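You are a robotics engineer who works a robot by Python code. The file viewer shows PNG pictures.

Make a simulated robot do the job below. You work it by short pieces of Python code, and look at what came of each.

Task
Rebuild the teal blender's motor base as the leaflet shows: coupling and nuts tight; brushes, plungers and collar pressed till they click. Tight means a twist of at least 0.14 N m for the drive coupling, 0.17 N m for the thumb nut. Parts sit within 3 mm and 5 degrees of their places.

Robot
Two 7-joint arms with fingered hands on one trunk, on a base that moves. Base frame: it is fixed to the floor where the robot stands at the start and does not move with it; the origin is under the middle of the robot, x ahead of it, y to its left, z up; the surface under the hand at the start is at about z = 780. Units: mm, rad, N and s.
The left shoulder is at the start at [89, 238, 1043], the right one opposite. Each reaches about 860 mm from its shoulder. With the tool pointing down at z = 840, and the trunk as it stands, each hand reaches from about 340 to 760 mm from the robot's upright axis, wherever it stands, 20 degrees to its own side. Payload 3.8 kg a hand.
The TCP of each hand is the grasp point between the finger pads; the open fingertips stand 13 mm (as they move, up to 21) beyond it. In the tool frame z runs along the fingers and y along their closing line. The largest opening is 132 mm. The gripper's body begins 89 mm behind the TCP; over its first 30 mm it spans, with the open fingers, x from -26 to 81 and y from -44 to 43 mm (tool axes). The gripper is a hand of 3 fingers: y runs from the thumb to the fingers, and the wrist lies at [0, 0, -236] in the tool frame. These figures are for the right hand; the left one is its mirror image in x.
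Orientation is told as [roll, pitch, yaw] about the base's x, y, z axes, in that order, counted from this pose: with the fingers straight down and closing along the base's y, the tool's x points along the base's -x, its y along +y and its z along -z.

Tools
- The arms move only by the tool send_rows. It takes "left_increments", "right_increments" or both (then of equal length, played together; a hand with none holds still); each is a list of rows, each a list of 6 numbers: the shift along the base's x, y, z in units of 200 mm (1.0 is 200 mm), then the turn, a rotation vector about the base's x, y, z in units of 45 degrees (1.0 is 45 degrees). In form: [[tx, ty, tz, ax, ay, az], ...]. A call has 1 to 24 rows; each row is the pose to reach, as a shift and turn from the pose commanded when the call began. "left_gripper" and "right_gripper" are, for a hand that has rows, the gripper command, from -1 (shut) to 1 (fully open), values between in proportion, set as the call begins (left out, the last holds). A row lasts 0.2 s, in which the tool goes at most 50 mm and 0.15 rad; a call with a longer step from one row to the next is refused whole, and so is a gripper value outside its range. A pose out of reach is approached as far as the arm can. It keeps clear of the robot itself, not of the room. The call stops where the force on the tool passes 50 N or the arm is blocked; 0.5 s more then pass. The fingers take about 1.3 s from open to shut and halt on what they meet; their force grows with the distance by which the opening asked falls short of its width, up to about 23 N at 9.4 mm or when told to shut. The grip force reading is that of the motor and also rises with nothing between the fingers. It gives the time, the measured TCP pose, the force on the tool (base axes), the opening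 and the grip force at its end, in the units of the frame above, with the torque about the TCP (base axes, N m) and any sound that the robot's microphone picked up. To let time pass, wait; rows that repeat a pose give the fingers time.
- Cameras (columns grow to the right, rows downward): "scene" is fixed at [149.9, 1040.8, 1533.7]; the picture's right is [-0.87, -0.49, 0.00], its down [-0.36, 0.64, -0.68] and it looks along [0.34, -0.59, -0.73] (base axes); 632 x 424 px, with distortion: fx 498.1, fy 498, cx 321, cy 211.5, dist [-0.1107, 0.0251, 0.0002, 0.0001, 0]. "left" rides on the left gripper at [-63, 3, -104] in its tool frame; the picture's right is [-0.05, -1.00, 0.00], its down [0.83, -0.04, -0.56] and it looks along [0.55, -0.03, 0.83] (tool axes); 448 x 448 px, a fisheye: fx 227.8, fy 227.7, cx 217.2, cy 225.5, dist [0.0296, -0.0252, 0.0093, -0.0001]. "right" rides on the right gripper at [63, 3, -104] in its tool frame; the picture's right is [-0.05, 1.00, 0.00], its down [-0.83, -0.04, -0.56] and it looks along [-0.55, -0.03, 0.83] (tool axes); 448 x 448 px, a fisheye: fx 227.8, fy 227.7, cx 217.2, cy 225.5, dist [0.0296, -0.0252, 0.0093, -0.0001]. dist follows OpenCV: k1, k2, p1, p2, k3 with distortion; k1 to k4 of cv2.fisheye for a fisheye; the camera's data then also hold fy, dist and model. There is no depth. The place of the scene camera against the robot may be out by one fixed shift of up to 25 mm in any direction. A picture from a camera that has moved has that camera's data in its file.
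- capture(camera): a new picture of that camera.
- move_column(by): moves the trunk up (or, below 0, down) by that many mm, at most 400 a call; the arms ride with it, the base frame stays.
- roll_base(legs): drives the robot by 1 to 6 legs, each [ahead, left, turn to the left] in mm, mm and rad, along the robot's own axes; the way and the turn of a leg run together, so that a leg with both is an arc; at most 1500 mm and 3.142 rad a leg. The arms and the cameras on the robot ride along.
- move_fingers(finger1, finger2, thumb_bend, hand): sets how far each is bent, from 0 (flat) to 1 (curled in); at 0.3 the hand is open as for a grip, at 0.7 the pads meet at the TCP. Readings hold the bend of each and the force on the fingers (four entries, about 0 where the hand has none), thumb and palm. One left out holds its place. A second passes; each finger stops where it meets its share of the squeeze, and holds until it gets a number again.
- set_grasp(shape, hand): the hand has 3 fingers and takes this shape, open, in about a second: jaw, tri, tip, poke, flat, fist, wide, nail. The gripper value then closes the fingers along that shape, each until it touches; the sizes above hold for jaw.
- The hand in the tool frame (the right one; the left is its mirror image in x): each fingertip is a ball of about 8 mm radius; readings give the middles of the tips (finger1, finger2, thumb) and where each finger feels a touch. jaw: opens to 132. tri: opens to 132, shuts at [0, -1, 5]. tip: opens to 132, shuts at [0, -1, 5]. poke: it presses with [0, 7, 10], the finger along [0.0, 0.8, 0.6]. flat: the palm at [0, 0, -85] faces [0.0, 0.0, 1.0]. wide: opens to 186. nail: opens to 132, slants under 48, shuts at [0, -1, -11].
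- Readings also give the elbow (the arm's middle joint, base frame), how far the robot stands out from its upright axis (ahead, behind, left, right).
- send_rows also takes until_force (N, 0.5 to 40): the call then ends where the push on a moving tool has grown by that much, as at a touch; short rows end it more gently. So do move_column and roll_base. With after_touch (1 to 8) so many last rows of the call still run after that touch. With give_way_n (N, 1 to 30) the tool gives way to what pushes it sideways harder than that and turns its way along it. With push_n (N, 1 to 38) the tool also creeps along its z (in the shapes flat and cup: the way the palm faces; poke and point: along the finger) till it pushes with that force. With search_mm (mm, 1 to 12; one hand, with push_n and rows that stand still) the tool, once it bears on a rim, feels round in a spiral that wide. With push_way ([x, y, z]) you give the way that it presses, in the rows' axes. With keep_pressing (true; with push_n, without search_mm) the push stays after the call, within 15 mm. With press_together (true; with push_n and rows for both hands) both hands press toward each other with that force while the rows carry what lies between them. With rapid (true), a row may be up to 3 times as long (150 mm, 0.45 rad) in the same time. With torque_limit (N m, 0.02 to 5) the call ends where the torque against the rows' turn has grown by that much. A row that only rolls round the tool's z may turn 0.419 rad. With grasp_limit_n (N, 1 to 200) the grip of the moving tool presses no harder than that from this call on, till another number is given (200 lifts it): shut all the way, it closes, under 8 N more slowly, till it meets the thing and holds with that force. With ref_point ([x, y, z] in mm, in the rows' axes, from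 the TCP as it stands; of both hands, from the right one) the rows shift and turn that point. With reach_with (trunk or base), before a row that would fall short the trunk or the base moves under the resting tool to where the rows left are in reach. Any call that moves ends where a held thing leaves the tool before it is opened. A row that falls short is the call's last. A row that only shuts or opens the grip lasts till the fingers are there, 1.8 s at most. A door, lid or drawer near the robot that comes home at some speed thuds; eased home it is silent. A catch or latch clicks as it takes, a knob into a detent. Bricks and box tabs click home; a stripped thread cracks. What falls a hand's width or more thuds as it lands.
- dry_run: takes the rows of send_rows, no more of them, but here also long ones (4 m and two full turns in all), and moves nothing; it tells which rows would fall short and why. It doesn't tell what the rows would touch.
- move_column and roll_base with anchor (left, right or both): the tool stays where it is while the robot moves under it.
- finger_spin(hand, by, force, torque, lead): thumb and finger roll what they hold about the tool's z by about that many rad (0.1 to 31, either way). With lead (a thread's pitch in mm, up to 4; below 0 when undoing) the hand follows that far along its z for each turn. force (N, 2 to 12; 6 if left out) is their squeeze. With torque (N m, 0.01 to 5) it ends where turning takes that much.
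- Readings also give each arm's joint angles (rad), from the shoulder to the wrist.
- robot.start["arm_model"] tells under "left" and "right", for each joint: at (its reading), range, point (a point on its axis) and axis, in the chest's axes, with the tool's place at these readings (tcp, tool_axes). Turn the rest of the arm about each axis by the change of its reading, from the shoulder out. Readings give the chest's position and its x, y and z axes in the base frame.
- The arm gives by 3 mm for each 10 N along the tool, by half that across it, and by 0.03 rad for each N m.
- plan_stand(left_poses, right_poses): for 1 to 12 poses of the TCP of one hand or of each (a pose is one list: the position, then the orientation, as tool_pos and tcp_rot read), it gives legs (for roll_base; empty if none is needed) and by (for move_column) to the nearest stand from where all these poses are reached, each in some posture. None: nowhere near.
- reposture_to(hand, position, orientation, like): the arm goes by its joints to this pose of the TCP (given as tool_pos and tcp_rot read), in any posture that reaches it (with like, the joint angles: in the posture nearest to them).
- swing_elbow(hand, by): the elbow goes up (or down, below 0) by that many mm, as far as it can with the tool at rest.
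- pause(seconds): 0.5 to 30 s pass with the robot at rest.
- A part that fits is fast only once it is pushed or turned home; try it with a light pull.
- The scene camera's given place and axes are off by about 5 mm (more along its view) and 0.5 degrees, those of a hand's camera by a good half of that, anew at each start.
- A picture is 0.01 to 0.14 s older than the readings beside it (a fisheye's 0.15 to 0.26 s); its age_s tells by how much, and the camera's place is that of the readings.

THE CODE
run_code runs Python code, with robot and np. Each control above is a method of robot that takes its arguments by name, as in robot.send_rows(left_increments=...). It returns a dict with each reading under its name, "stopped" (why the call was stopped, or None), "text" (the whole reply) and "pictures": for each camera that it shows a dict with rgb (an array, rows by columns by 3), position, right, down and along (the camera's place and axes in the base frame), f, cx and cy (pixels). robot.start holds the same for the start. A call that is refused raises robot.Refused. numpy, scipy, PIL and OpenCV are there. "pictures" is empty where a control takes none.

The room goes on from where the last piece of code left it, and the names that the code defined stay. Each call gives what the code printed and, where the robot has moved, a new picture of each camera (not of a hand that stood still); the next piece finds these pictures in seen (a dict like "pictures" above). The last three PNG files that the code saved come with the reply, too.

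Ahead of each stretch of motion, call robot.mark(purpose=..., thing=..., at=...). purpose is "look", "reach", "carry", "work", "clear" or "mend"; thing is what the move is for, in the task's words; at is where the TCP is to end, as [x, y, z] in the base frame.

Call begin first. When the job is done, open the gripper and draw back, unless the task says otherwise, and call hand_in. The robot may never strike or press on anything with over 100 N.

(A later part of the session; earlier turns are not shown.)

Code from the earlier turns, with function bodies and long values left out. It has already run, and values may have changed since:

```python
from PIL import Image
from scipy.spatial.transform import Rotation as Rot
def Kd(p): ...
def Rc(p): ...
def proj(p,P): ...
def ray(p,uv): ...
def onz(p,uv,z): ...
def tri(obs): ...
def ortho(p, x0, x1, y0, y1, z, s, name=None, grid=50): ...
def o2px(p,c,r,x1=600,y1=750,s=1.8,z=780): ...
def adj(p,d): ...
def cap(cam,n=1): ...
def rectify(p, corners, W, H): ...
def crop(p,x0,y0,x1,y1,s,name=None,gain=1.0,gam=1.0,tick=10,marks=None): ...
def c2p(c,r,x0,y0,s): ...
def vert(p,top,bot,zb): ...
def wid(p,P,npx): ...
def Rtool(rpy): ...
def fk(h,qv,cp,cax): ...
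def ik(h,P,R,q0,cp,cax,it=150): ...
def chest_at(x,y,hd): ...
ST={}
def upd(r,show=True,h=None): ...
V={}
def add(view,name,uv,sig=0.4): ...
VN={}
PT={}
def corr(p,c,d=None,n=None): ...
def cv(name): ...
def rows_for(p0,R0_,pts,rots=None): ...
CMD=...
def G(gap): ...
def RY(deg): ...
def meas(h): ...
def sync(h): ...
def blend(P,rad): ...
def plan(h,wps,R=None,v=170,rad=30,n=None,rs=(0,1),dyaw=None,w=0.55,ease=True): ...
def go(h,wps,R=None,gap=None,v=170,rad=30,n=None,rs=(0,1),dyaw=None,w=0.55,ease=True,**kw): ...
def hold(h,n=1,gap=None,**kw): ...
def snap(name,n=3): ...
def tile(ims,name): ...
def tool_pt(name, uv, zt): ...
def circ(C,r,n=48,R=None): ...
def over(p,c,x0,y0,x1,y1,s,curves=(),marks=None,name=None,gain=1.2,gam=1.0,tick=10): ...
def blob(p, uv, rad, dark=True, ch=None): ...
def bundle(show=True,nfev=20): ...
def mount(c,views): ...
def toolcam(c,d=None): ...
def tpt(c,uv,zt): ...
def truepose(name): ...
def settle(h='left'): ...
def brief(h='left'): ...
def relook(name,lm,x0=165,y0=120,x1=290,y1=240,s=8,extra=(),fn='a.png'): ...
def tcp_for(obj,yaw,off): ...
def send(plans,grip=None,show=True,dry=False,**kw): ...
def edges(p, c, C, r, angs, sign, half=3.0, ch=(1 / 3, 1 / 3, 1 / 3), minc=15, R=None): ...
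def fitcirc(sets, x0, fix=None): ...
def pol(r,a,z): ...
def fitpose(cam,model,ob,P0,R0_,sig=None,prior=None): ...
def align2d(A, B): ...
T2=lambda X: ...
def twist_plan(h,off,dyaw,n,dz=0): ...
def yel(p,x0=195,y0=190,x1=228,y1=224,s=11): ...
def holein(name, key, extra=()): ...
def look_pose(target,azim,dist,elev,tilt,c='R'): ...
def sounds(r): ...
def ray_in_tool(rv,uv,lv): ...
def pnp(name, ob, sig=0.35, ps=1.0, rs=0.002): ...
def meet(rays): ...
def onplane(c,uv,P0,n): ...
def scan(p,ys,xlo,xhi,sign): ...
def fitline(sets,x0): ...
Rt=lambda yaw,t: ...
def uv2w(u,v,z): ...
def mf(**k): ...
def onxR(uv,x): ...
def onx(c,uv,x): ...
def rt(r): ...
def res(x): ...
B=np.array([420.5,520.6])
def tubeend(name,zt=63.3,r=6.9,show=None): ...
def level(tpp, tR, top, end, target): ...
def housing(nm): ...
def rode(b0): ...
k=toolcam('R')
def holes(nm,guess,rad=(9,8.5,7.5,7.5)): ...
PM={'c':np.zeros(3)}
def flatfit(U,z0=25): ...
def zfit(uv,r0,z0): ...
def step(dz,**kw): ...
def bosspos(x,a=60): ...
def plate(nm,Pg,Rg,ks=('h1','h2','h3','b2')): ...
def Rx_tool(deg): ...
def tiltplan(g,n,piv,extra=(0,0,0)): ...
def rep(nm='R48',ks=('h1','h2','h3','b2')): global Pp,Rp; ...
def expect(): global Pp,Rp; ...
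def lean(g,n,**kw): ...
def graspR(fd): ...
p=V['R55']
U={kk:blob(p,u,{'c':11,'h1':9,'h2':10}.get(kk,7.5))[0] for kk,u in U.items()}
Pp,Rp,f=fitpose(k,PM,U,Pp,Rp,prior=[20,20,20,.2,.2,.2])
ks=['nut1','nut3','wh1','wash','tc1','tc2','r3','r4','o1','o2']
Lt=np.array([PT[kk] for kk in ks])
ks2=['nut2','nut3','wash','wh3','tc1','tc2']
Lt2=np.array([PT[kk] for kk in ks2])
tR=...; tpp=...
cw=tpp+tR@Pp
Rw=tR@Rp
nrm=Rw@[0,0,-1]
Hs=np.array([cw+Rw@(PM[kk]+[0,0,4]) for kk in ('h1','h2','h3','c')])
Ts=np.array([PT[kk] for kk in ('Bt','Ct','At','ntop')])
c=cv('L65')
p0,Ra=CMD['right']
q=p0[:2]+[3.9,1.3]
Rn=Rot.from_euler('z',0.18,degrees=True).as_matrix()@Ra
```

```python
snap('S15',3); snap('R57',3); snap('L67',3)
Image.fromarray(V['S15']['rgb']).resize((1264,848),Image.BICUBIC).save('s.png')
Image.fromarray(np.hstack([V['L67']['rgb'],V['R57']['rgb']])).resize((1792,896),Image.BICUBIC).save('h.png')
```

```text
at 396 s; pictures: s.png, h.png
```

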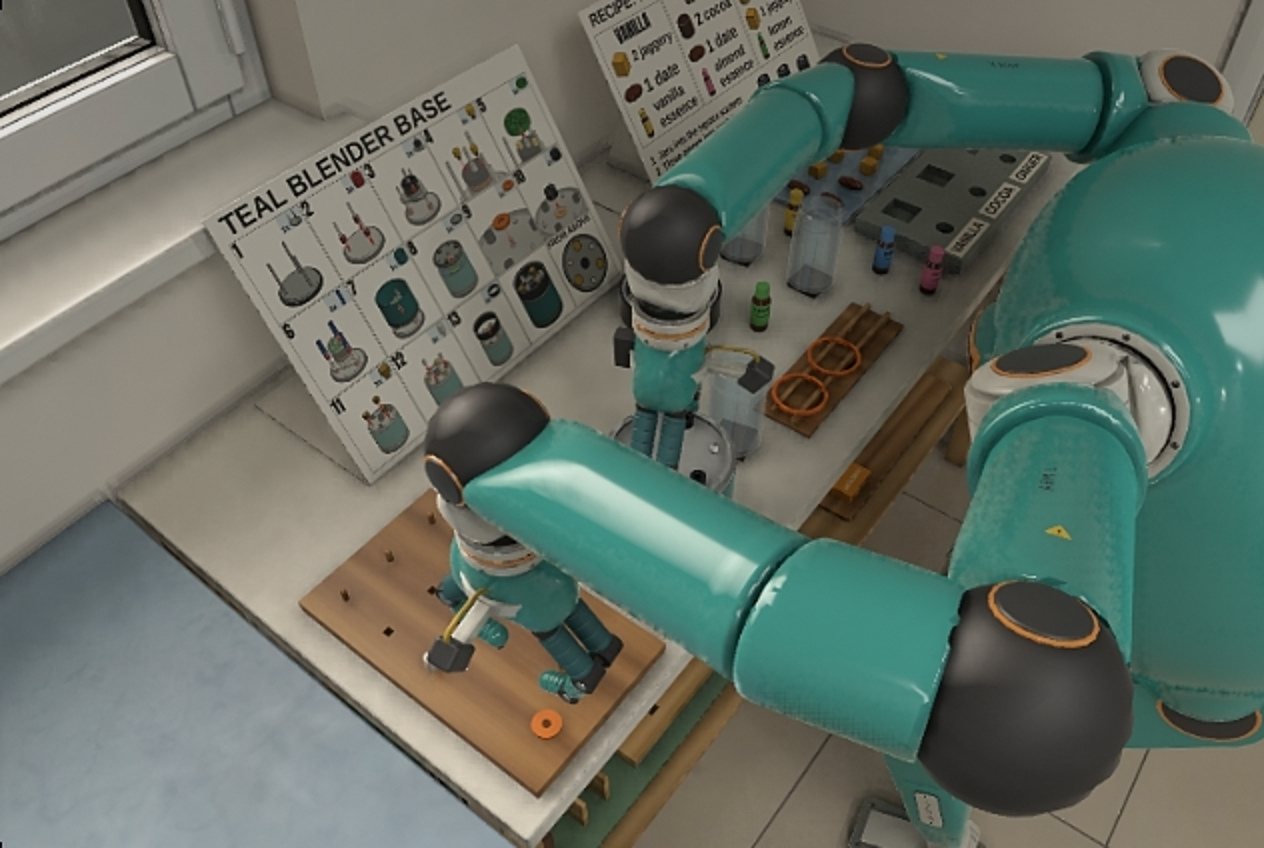

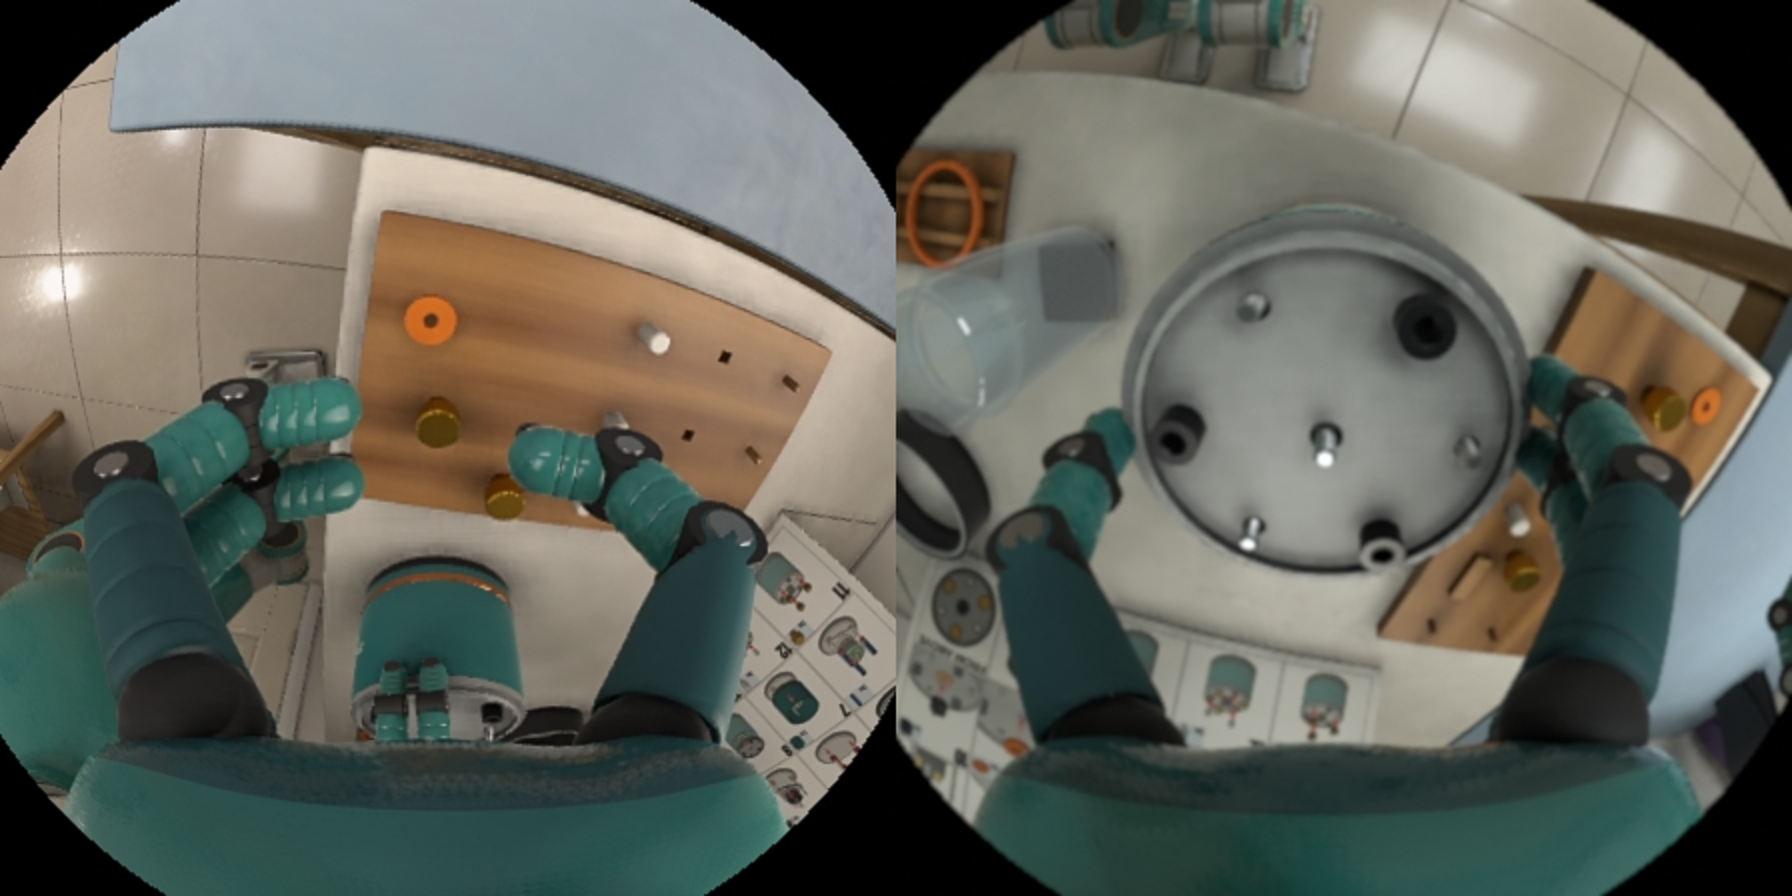

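```python
CO=np.array([508.6,-430.7])
p=CMD['right'][0]
pl=plan('right',[[p[0],p[1],948],[500,-380,948],[CO[0],CO[1],880]],RY(10),v=200,rad=35,rs=(0.15,0.9))
print(len(pl[0])); send({'right':pl},dry=True)
print([ (j['range']) for j in robot.start['arm_model']['right']['joints']] if 'joints' in robot.start['arm_model']['right'] else robot.start['arm_model']['right'])
print(ST['right_joints'] if 'right_joints' in ST else [k for k in ST])
c=cv('L67')
ob={}
for k,rad,dark in [('wash',5,True)]:
    uv=proj(cv('L65'),PT[k][None])[0]; u,d=blob(V['L67'],uv,rad,dark); print(k,uv,u,d)
print(truepose('L65')[0], V['L65']['tp'],V['L67']['tp'],V['L67']['tips'])
```

```text
34
every row is in reach
right fingertips at the last pose, as now bent (base frame): [[486.0, -370.0, 875.0], [510.0, -366.0, 875.0], [520.0, -496.0, 875.0]]
{'at': [2.30733, 0.68766, -0.85853, 1.77587, 2.00172, -2.0101, 0.19879], 'range': [[-1.15192, 2.96706], [-0.40143, 2.56563], [-2.56563, 2.56563], [0.03491, 2.51327], [-2.86234, 2.86234], [-2.00713, 2.00713], [-3.00197, 3.00197]], 'point': [[20.0, -173.9, 0.0], [35.1, -232.8, 32.6], [101.5, -250.0, 100.8], [249.5, -264.3, 273.1], [233.6, -179.7, 323.4], [160.3, -0.2, 381.3], [187.1, -0.1, 333.3]], 'axis': [[0.0, -0.9553, 0.2955], [0.6717, -0.2189, -0.7078], [0.6859, -0.1774, 0.7058], [-0.6914, -0.4614, 0.556], [-0.3619, 0.8872, 0.2862], [0.8569, 0.1958, 0.4769], [0.4861, 0.0009, -0.8739]], 'slides': [False, False, False, False, False, False, False], 'tcp': [275.2, 0.0, 174.8], 'tool_axes': [[-0.8739, 0.0018, -0.4861], [0.0012, 1.0, 0.0017], [0.4861, 0.0009, -0.8739]]}
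['stopped', 'time_s', 'left_tool_pos', 'left_tcp_rot', 'left_wrist_force', 'left_moment', 'left_finger_gap', 'left_grip_force', 'left_shape', 'left_bend', 'left_finger forces', 'left_fingertips', 'left_joint angles', 'left_elbow', 'right_tool_pos', 'right_tcp_rot', 'right_wrist_force', 'right_moment', 'right_finger_gap', 'right_grip_force', 'right_shape', 'right_bend', 'right_finger forces', 'right_fingertips', 'right_joint angles', 'right_elbow', 'trunk travel left (down, up)', 'robot x, y, heading', 'stands out', 'chest position', 'chest axes', 'arm_model', "left joints allow a turn about the tool's z of", 'left_touch', 'left_mean force', 'right_mean force', "right joints allow a turn about the tool's z of", 'stopped in row 6 (left hand)', 'stopped in row 15 (left hand)', 'stopped in row 5 (left hand)', 'stopped in row 7 (left hand)', 'stopped in row 4 (left hand)', 'heard', 'right_touch', 'stopped in row 5 (right hand)', 'stopped in row 3 (right hand)', 'stopped in row 6 (right hand)', 'stopped in row 7 (right hand)', 'stopped in row 2 (right hand)']
wash [215.01 159.55] [214.89 159.92] 7.151348710571713
[405.96 761.36 904.7 ] [406.1 761.  905.4] [406.1 761.  905.5] [[-12.   26.1 -10.4]
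 [ 12.   27.  -11.6]
 [ -0.2 -28.  -12.4]]
at 396 s; pictures: scene
```

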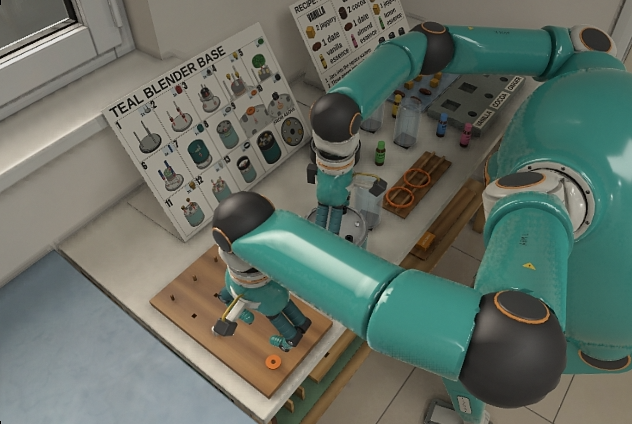

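```python
p=CMD['right'][0].copy()
robot.mark(purpose='clear',thing='top plate',at=[430,400,948])
P,RV=plan('right',[[p[0],p[1],948],[430,400,948]],None,v=150,rad=25)
P=np.r_[np.repeat(p[None],2,0),P]; RV=np.r_[np.zeros((2,3)),RV]
r=send({'right':(P,RV)},{'right':G(132)},show=False); brief('right'); print(sounds(r))
robot.mark(purpose='reach',thing='drive coupling and washer',at=[508.6,-430.7,880])
pr=plan('right',[[503,-385,948],[CO[0],CO[1],880]],RY(10),rad=45,n=24,rs=(0,0.9))
print(np.linalg.norm(np.diff(pr[0],axis=0),axis=1).max())
pl=plan('left',[[401.0,754.35,822]],RY(90),n=12)
r=send({'right':pr,'left':pl},{'right':G(46)},show=False); brief('right'); brief('left'); print(ST['right_elbow'],ST['right_joint angles'])
settle(); snap('L68'); snap('R58'); snap('S16')
Image.fromarray(np.hstack([V['L68']['rgb'],V['R58']['rgb']])).resize((1792,896),Image.BICUBIC).save('h.png')
```

```text
right [429.9, 400.1, 948.9] cmd [430. 400. 948.] F [0.5, -0.1, 0.3] gap 130.2 ff [0.1, 0.0, 0.1, 0.0, 0.1, 0.0] stop None t 399.1
[]
46.7297570465119
  right [508.0, -430.4, 879.9] cmd [ 508.6 -430.7  880. ] F [0.2, 0.5, -0.9] gap 46.8 ff [0.0, 0.0, 0.0, 0.1, 0.0, 0.0] stop None t 404.2
  left [405.0, 757.7, 822.4] cmd [401.   754.35 822.  ] F [-0.7, -1.2, 0.8] gap 37.7 ff [0.1, 0.1, 0.0, 0.1, 0.0, 0.1] stop None t 404.2
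[262.2, -265.8, 1102.7] [1.531, 1.67, -1.112, 0.766, 1.777, -1.606, -2.231]
at 405 s; pictures: scene, right, left, h.png
```

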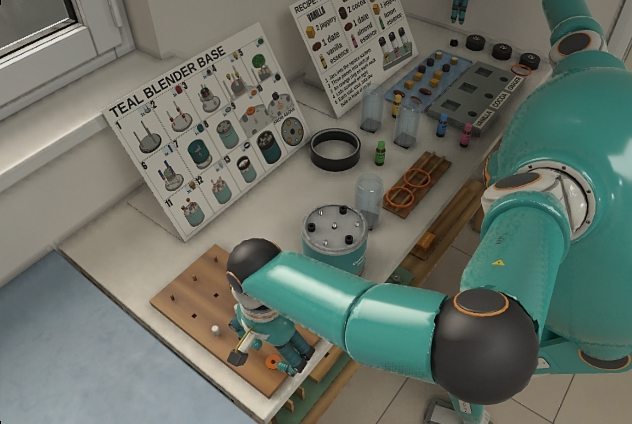

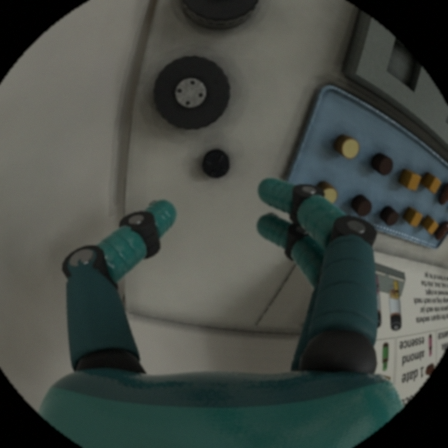

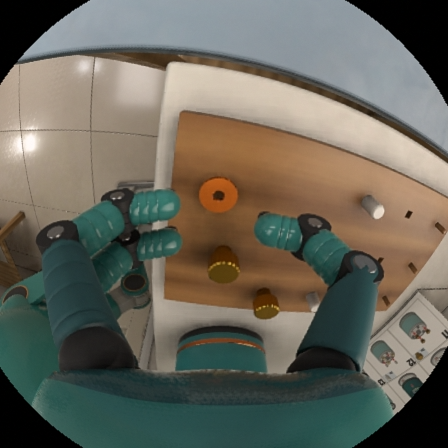

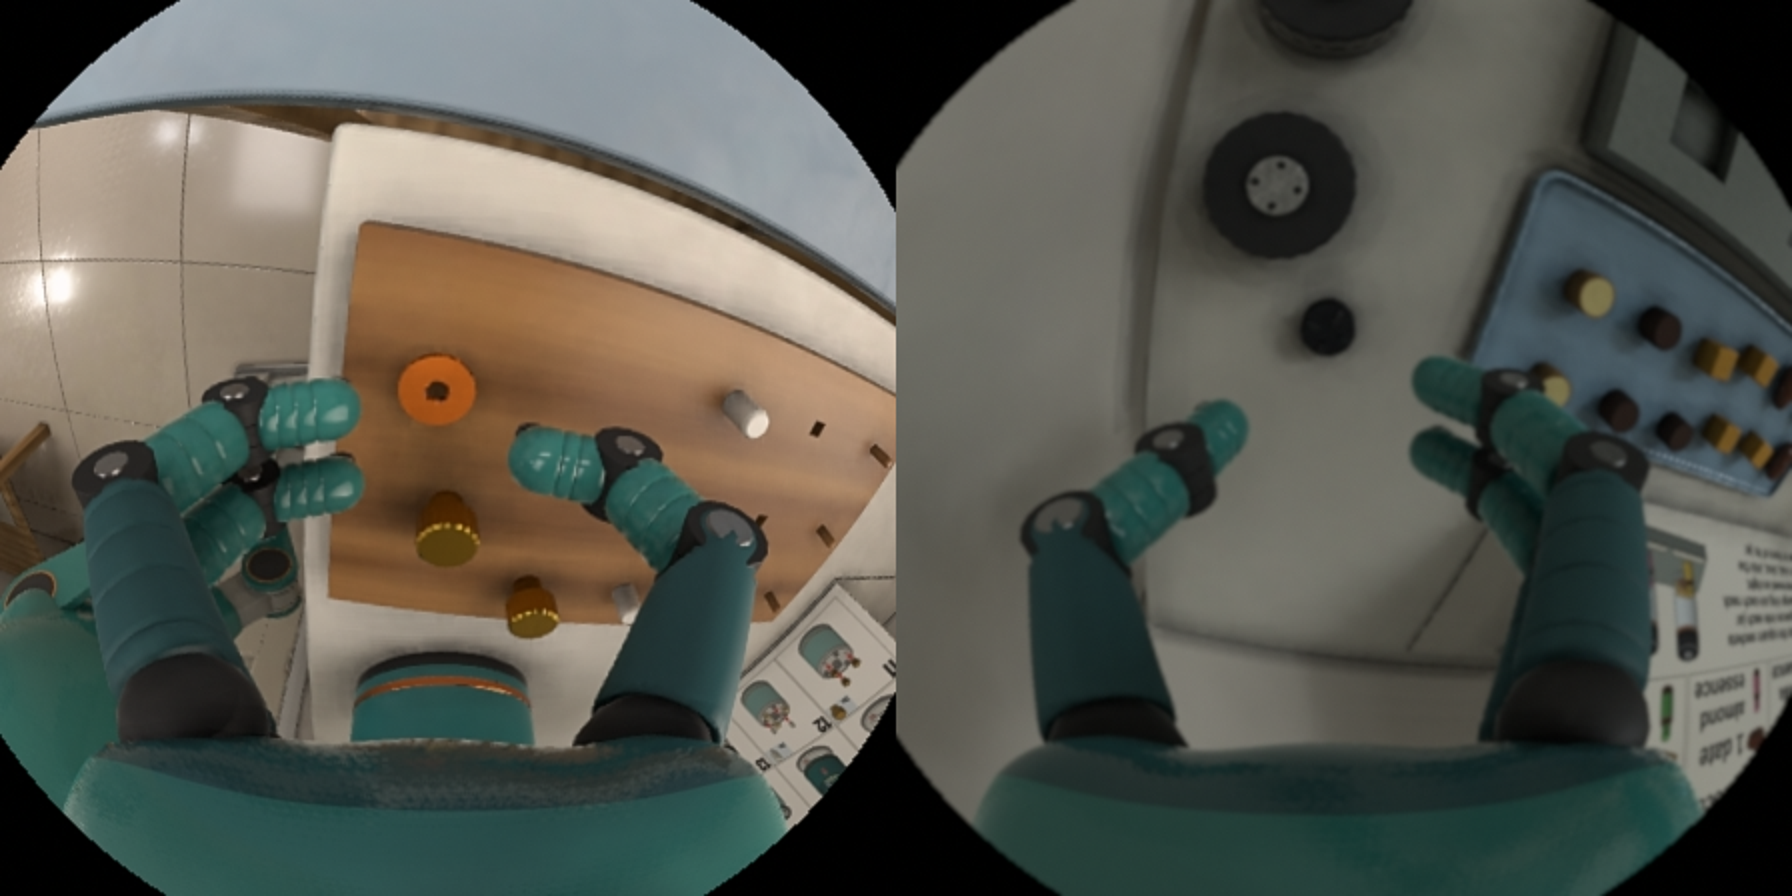

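```python
c=cv('L68'); u,d=blob(V['L68'],[218.5,195.5],6,True); print(u,d, onz(c,u[None],797.3))
a=crop(V['L68'],190,170,250,225,12)
b=crop(V['R58'],190,138,245,193,12,gain=4)
Image.fromarray(np.hstack([a,b])).save('a.png')
print(V['L68']['tp'],ST['left_tcp_rot'])
```

```text
[218.32 195.25] 10.19538433417659 [[401.12 756.84 797.3 ]]
[405.  757.8 822.3] [0.0, 0.006, 1.571]
at 405 s; pictures: a.png
```

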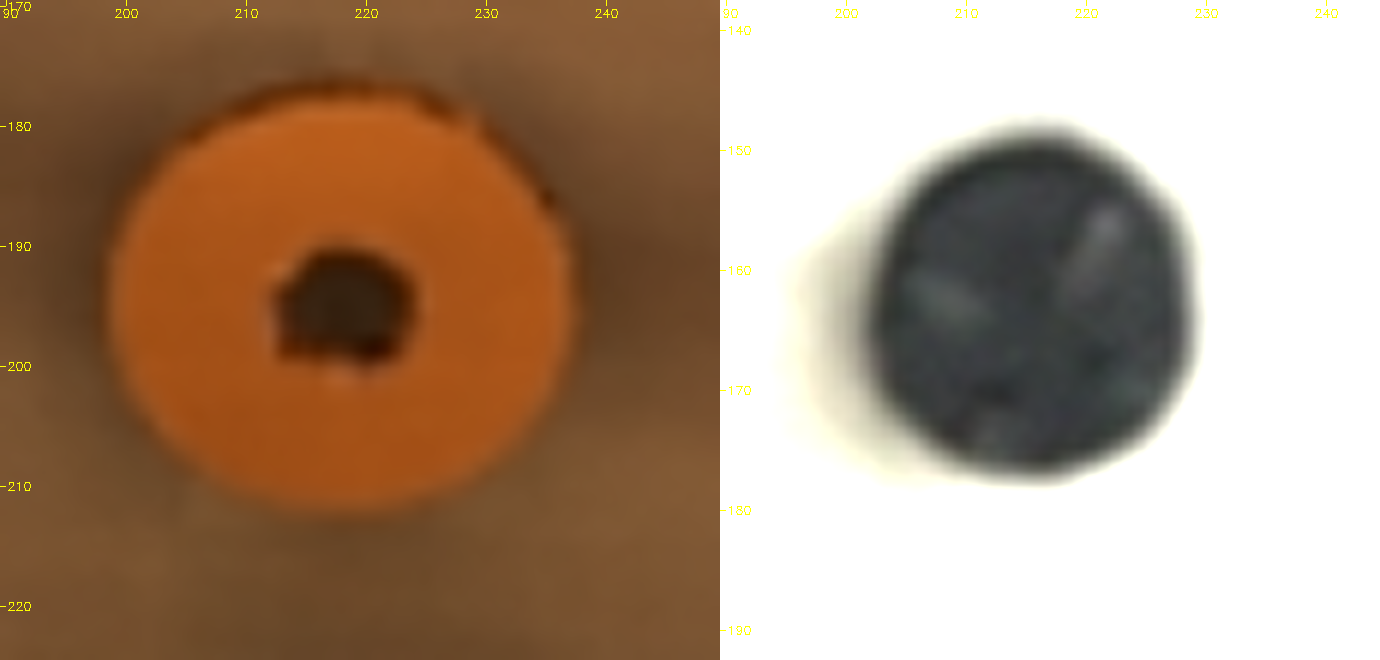

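```python
c=cv('L68')
ks=['wash','wh3','nut3','nut2','tc1','tc2','wh1']
im=over(V['L68'],c,150,95,400,330,5,marks=np.array([PT[k] for k in ks]),name='a.png')
print({k:proj(c,PT[k][None])[0] for k in ks})
e=edges(V['L68'],c,np.array([401.1,756.8,797.3]),13,np.arange(150,400,8),-1,half=3,ch=(1,0,-1),minc=10)
print(fitcirc([(c,e)],[401,757,797.3,13],{2:797.3}))
print(tpt('L',np.array([[218.2,195.0]]),25.0))
print(V['L68']['tips'])
```

```text
{'wash': array([221.63, 194.14]), 'wh3': array([379.71, 211.2 ]), 'nut3': array([226.35, 271.22]), 'nut2': array([268.75, 310.63]), 'tc1': array([183.38, 110.47]), 'tc2': array([165.99, 297.62]), 'wh1': array([317.66, 306.85])}
(array([400.83, 756.61, 797.3 ,  12.59]), np.float64(0.18852441434759734))
[[ 0.74 -0.18 25.  ]]
[[-12.   26.1 -10.4]
 [ 12.   27.  -11.6]
 [ -0.2 -28.  -12.4]]
at 405 s; pictures: a.png
```

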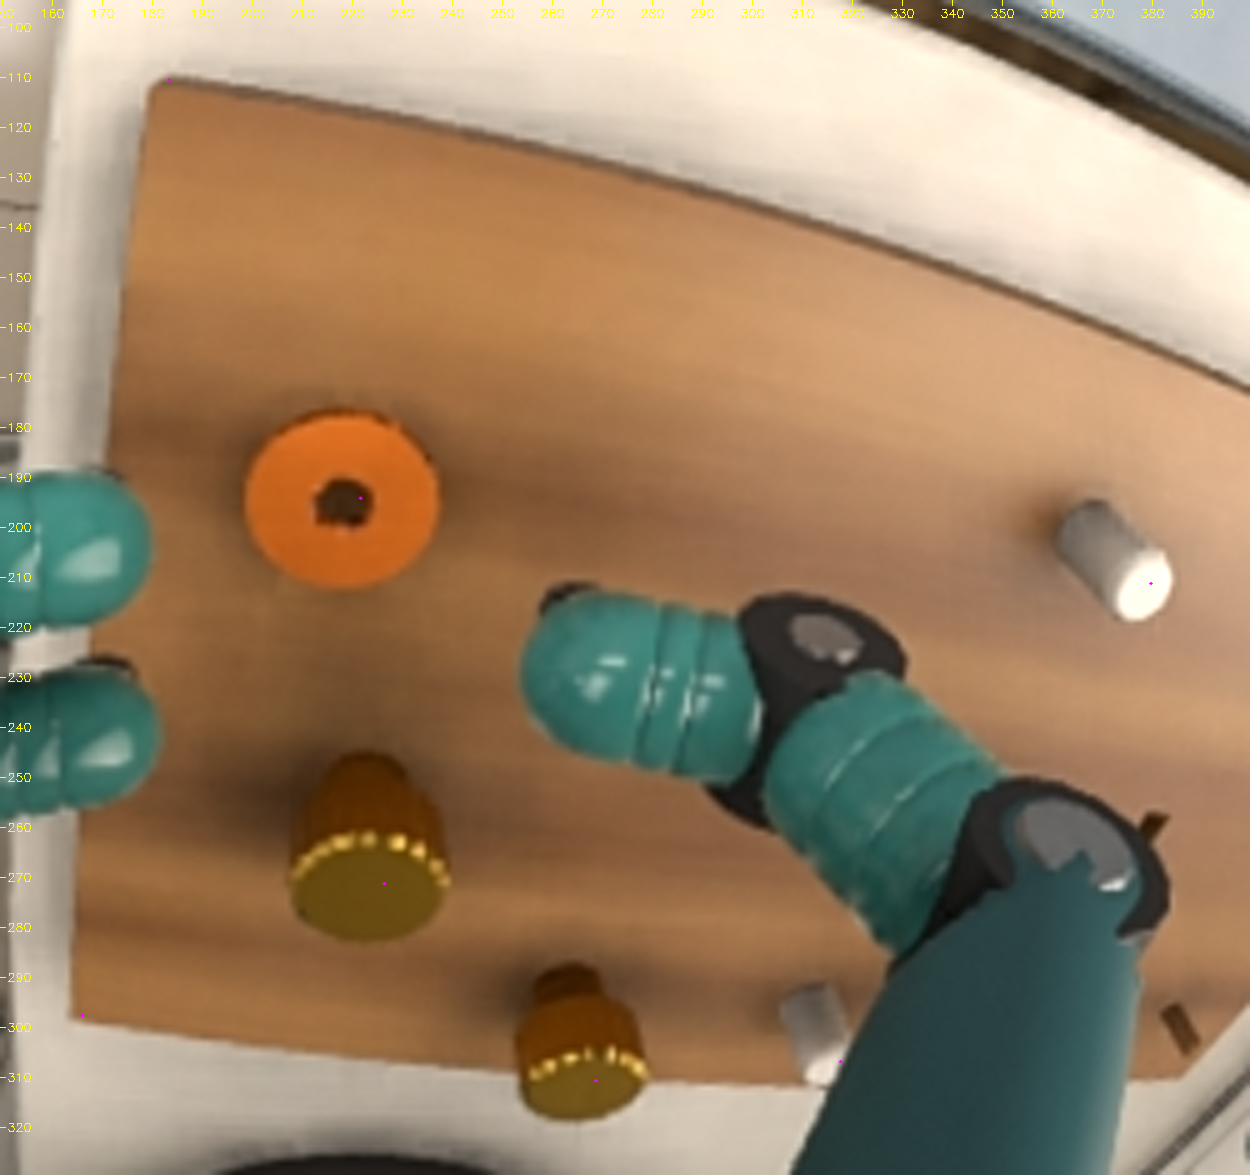

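```python
for nm in ['L65','L67','L68']:
    print(nm,VN.get(nm),truepose(nm)[0],V[nm]['tp'],Rot.from_matrix(truepose(nm)[1]@V[nm]['tR'].T).as_rotvec())
ob={'wash':[218.2,194.6],'wh3':[377.8,211.6],'nut3':[223.2,272.5],'tc1':[179.6,111.2],'tc2':[163.6,298.6]}
tp,tR=pnp('L68',ob,sig=0.5,ps=4); print(tp,Rot.from_matrix(tR@RY(90).T).as_rotvec())
print(tR.T@(PT['wash']-tp))
```

```text
L65 [ 0.79 -0.72  0.1  -0.    0.    0.  ] [405.96 761.36 904.7 ] [406.1 761.  905.4] [-0. -0.  0.]
L67 None [405.13 762.14 904.56] [406.1 761.  905.5] [-0. -0. -0.]
L68 None [400.89 758.4  823.18] [405.  757.8 822.3] [-0.  0.  0.]
L68 pnp [ 2.12  0.22 -0.73] [ 0.04 -0.03 -0.  ] [ 0.   0.3  0.1  0.2  0.1 -0.3 -0.2 -0.1  0.1 -0.3]
[403.07 758.69 822.41] [-0.01  0.    0.  ]
[ 0.66 -0.19 24.97]
at 405 s; pictures: none, as the robot has not moved
```

```python
p=CMD['left'][0].copy()
robot.mark(purpose='reach',thing='orange washer',at=[403.1,757.9,794])
r=go('left',[[p[0],p[1]-0.7,797.5]],n=5,show=False); brief('left')
r=hold('left',3,push_n=3,show=False); brief('left'); print(r['text'][:600]); print(ST['left_fingertips'],ST.get('left_touch'))
```

```text
left [403.6, 757.4, 796.8] cmd [401.   753.65 797.5 ] F [0.4, 0.0, -0.4] gap 37.7 ff [0.0, 0.0, 0.0, 0.1, 0.0, 0.0] stop None t 406.0
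  left [402.8, 756.2, 795.0] cmd [401.   753.65 795.  ] F [0.2, 0.5, 0.4] gap 37.7 ff [0.1, 0.0, 0.1, 0.1, 0.1, 0.0] stop None t 406.9
time_s: 406.9
left_tool_pos: [402.8, 756.2, 795.0]
left_tcp_rot: [0.002, 0.006, 1.571]
left_wrist_force: [0.2, 0.5, 0.4]
left_mean force: [-0.02, -0.1, 0.05]
left_moment: [-0.01, -0.05, 0.0]
left_finger_gap: 37.7
left_grip_force: 0.0
left_shape: nail
left_bend: [0.63, 0.63, 0.47]
left_finger forces: [0.1, 0.0, 0.1, 0.1, 0.1, 0.0]
left_fingertips: [[-12.0, 26.1, -10.4], [12.0, 27.0, -11.6], [-0.2, -28.0, -12.4]]
left_joint angles: [1.419, 2.103, -1.363, 2.047, -1.346, 1.059, 0.281]
left_elbow: [144.5, 804.2, 1171.3]
right_tool_pos: [508.4, -430.1, 880.3]
right_tcp_rot: [0.01, 0.006, 0.168]
righ
[[-12.0, 26.1, -10.4], [12.0, 27.0, -11.6], [-0.2, -28.0, -12.4]] [[-10.5, 58.4, 5.3], [11.2, 58.3, 4.7], [1.4, -59.4, -19.7]]
at 407 s; pictures: scene, left
```

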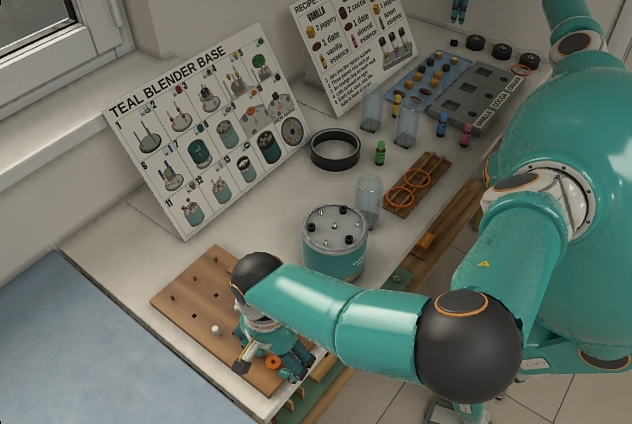

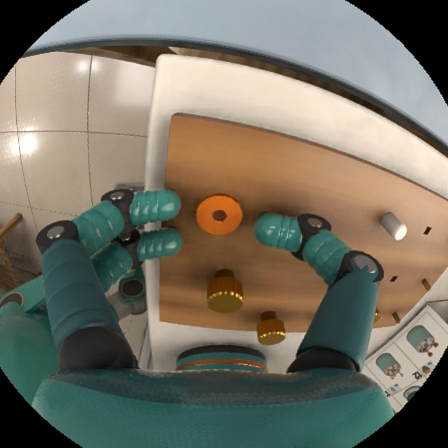

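```python
r=hold('left',6,push_n=3,show=False); brief('left'); print(r.get('left_mean force'),r['left_fingertips'],r.get('left_touch'))
snap('L69'); u,d=blob(V['L69'],[219.5,216],7,True); print(u,tpt('L',u[None],ST['left_tool_pos'][2]-797.3))
crop(V['L69'],140,165,310,275,7,name='a.png');
```

```text
left [402.9, 757.3, 791.0] cmd [401.   753.65 791.  ] F [-1.0, 0.1, 5.8] gap 37.4 ff [2.5, 2.4, 0.0, 0.1, 1.3, 0.0] stop None t 408.5
[-0.03, 0.15, 1.6] [[-12.0, 26.1, -10.4], [12.1, 25.8, -11.3], [-0.2, -28.0, -12.4]] [[-14.2, 21.9, -2.8], [9.1, 22.4, -3.1], [0.6, -28.0, -3.0]]
[219.09 219.76] [[-0.16 -0.57 -6.3 ]]
at 409 s; pictures: scene, a.png
```

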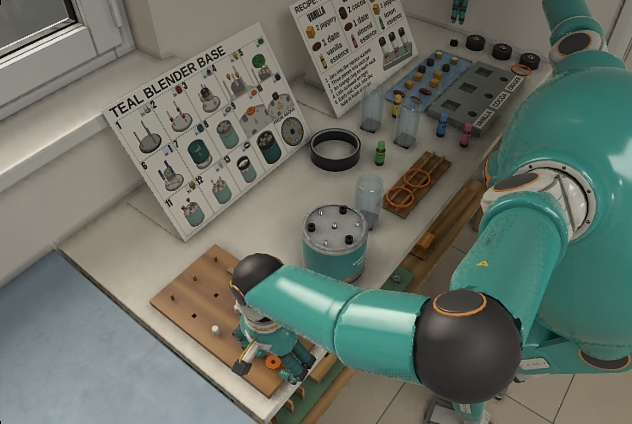

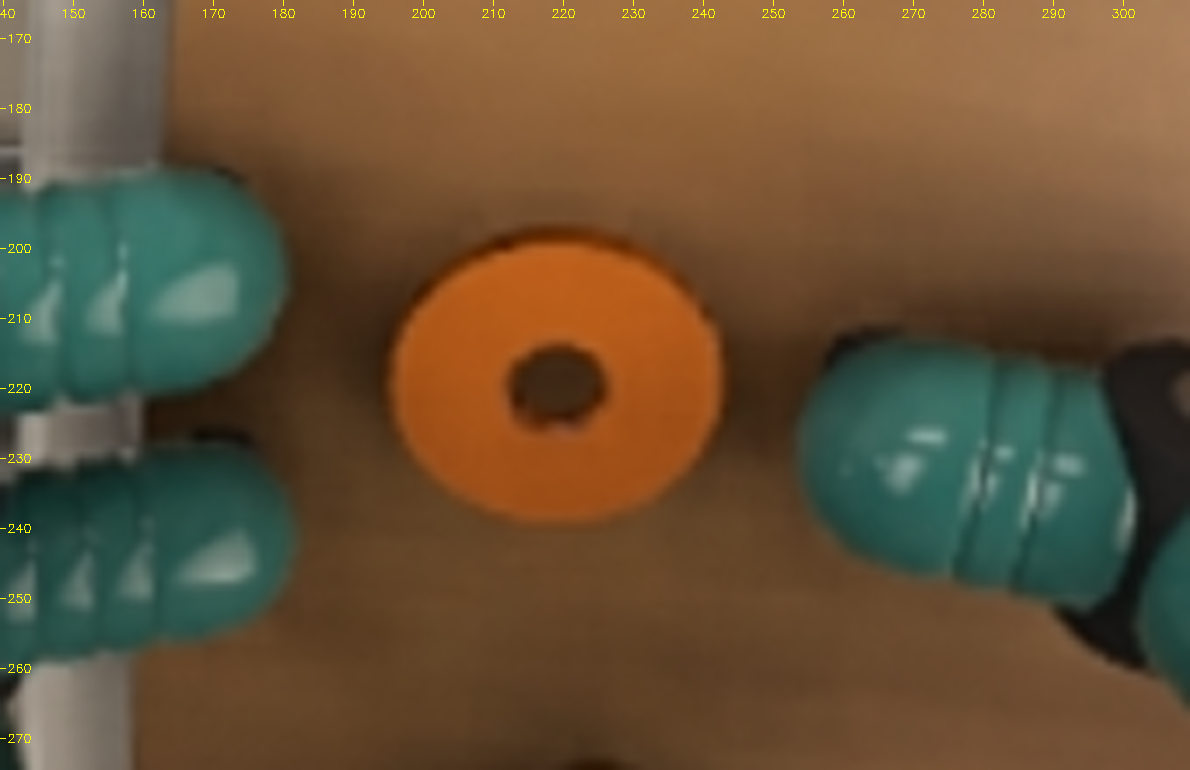

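```python
r=hold('left',6,gap=0,push_n=3,grasp_limit_n=5,show=False); brief('left'); print(r.get('left_mean force'),r['left_fingertips'],r.get('left_touch'))
settle(); print(ST['left_fingertips'],ST['left_finger forces'],ST['left_finger_gap'])
snap('L70'); crop(V['L70'],140,165,310,275,7,name='a.png');
```

```text
left [402.9, 757.3, 790.6] cmd [401.   753.65 790.6 ] F [0.3, 0.4, 3.6] gap 15.3 ff [2.5, 3.6, 0.1, 0.1, 5.8, 0.1] stop None t 410.2
[0.18, -0.21, 3.17] [[-10.9, 14.4, -11.4], [11.9, 14.1, -11.2], [0.4, -18.8, -12.1]] [[-7.4, 9.2, -4.6], [7.0, 11.0, -4.3], [1.8, -13.6, -5.1]]
[[-11.8, 13.7, -11.6], [11.9, 14.1, -11.2], [0.4, -18.8, -12.1]] [3.6, 3.0, 0.0, 0.1, 5.6, 0.0] 14.5
at 411 s; pictures: scene, left, a.png
```

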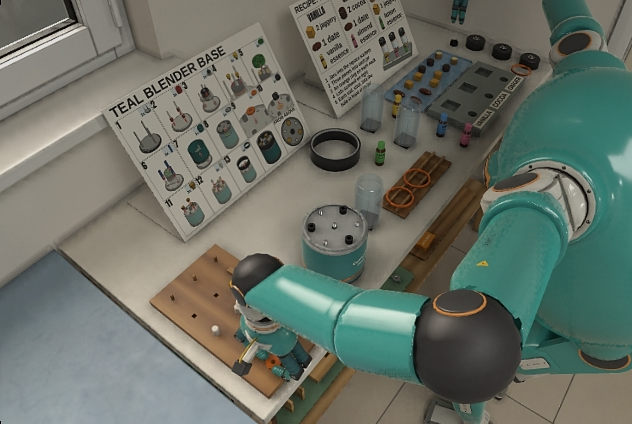

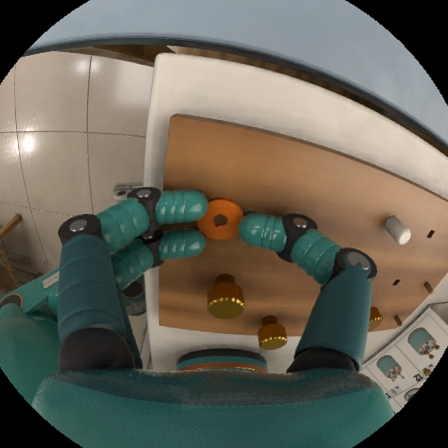

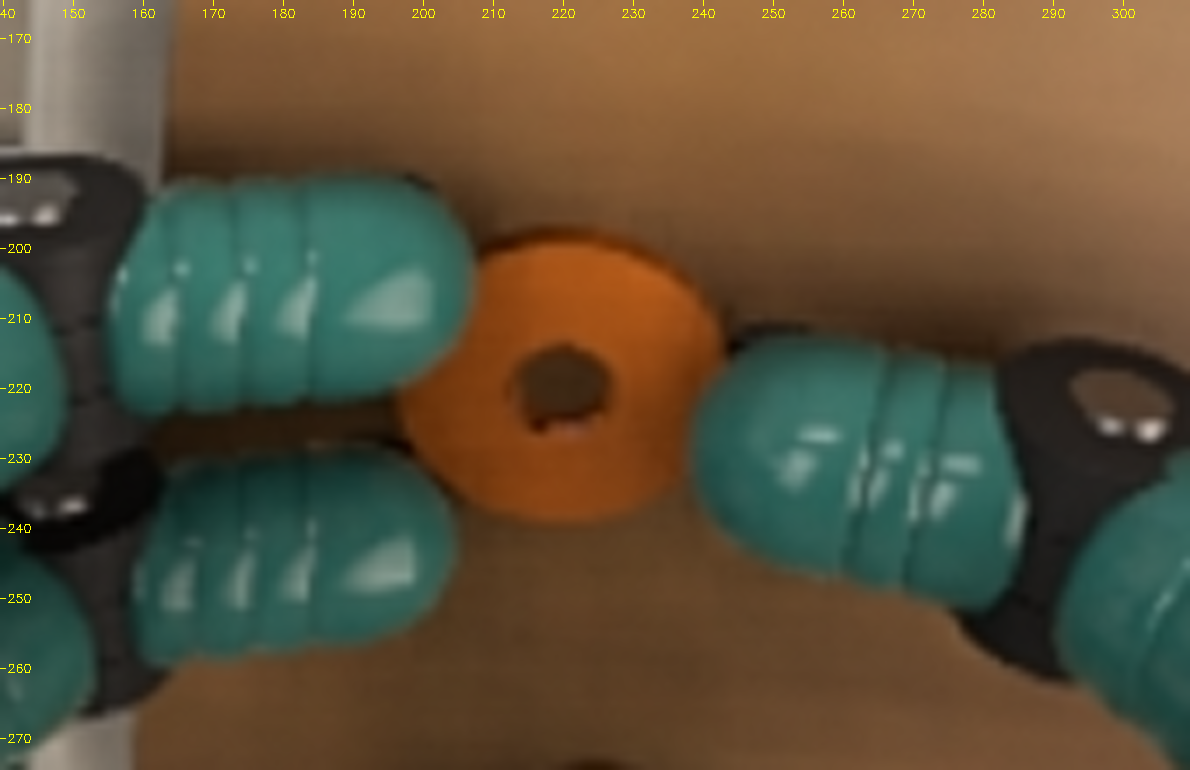

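```python
p=CMD['left'][0].copy()
robot.mark(purpose='carry',thing='orange washer',at=[420,520.7,932])
P0=p+np.outer([8,16,24],[0,0,1]); save=CMD['left'][0].copy(); CMD['left'][0]=P0[-1]
P,RV=plan('left',[[p[0],p[1],880],[411,630,934],[418,517,932]],RY(90),v=130,rad=50); CMD['left'][0]=save
P=np.r_[P0,P]; RV=np.r_[np.zeros((3,3)),RV]; print(len(P))
r=send({'left':(P,RV)},show=False); brief('left'); print(sounds(r))
settle(); snap('L71'); print(ST['left_fingertips'],ST['left_touch'])
c=cv('L71'); over(V['L71'],c,110,90,330,310,5,marks=np.array([PT[k] for k in ['At','Bt','Ct','ntop']]),name='a.png');
```

```text
19
  left [420.8, 520.2, 931.3] cmd [418. 517. 932.] F [-1.4, 0.4, -0.4] gap 13.8 ff [2.2, 2.1, 0.0, 0.0, 4.3, 0.0] stop None t 414.9
[]
[[-11.3, 12.5, -11.0], [12.5, 14.4, -9.5], [0.2, -18.4, -11.4]] [[-7.7, 8.2, -3.5], [6.4, 9.8, -2.5], [1.9, -14.4, -2.2]]
at 415 s; pictures: scene, left, a.png
```

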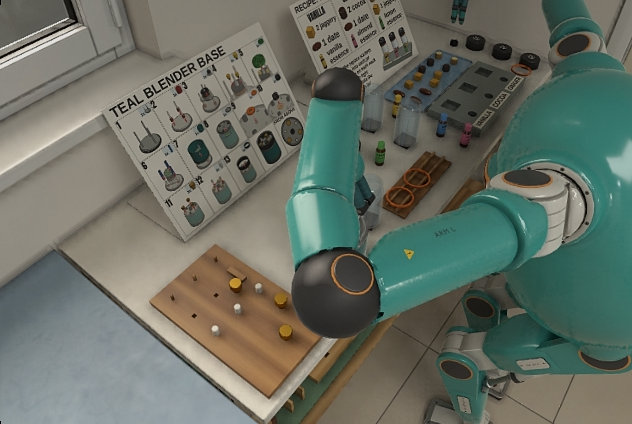

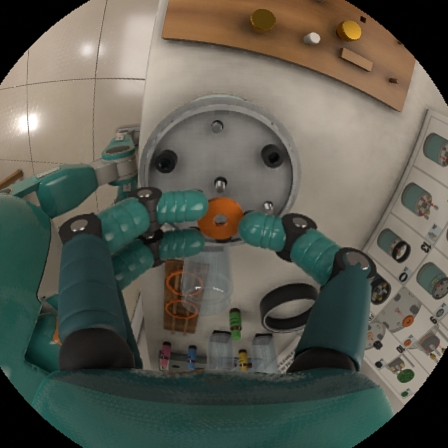

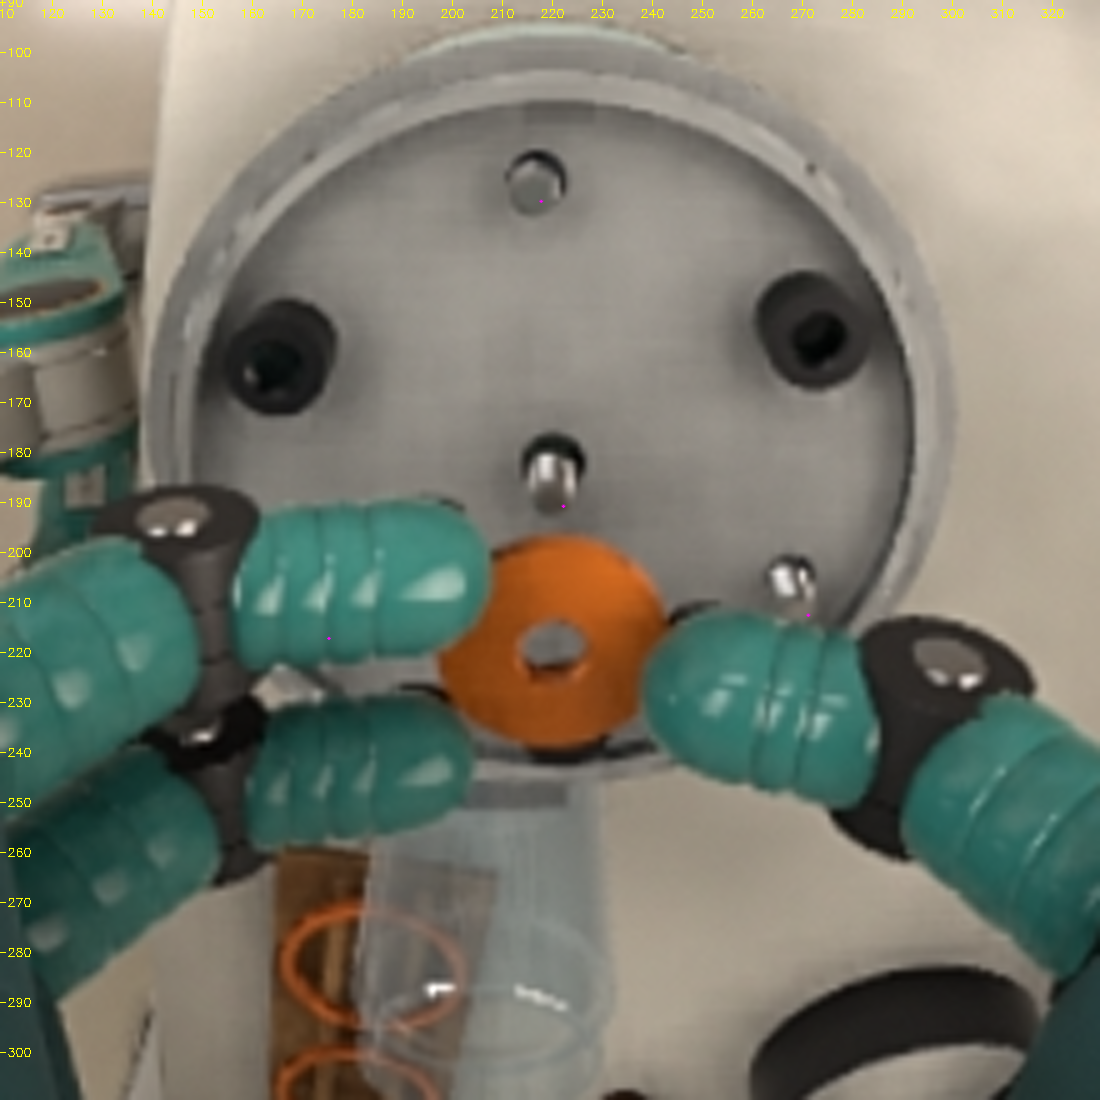

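```python
p=V['L71']
ims=[crop(p,192,190,248,246,10,gain=1.2),crop(p,205,170,235,200,10,gain=1.2,tick=5),crop(p,202,112,232,142,10,gain=1.2,tick=5),crop(p,253,192,283,222,10,gain=1.2,tick=5)]
W=np.full((600,1160,3),255,np.uint8); W[:560,:560]=ims[0]; W[:300,560:860]=ims[1]; W[:300,860:]=ims[2]; W[300:,560:860]=ims[3]
Image.fromarray(W).save('a.png')
over(p,cv('L71'),150,0,400,110,5,marks=np.array([PT[k] for k in ['nut2','wh1','nut1','tc2']]),name='b.png');
```

```text
at 415 s; pictures: a.png, b.png
```

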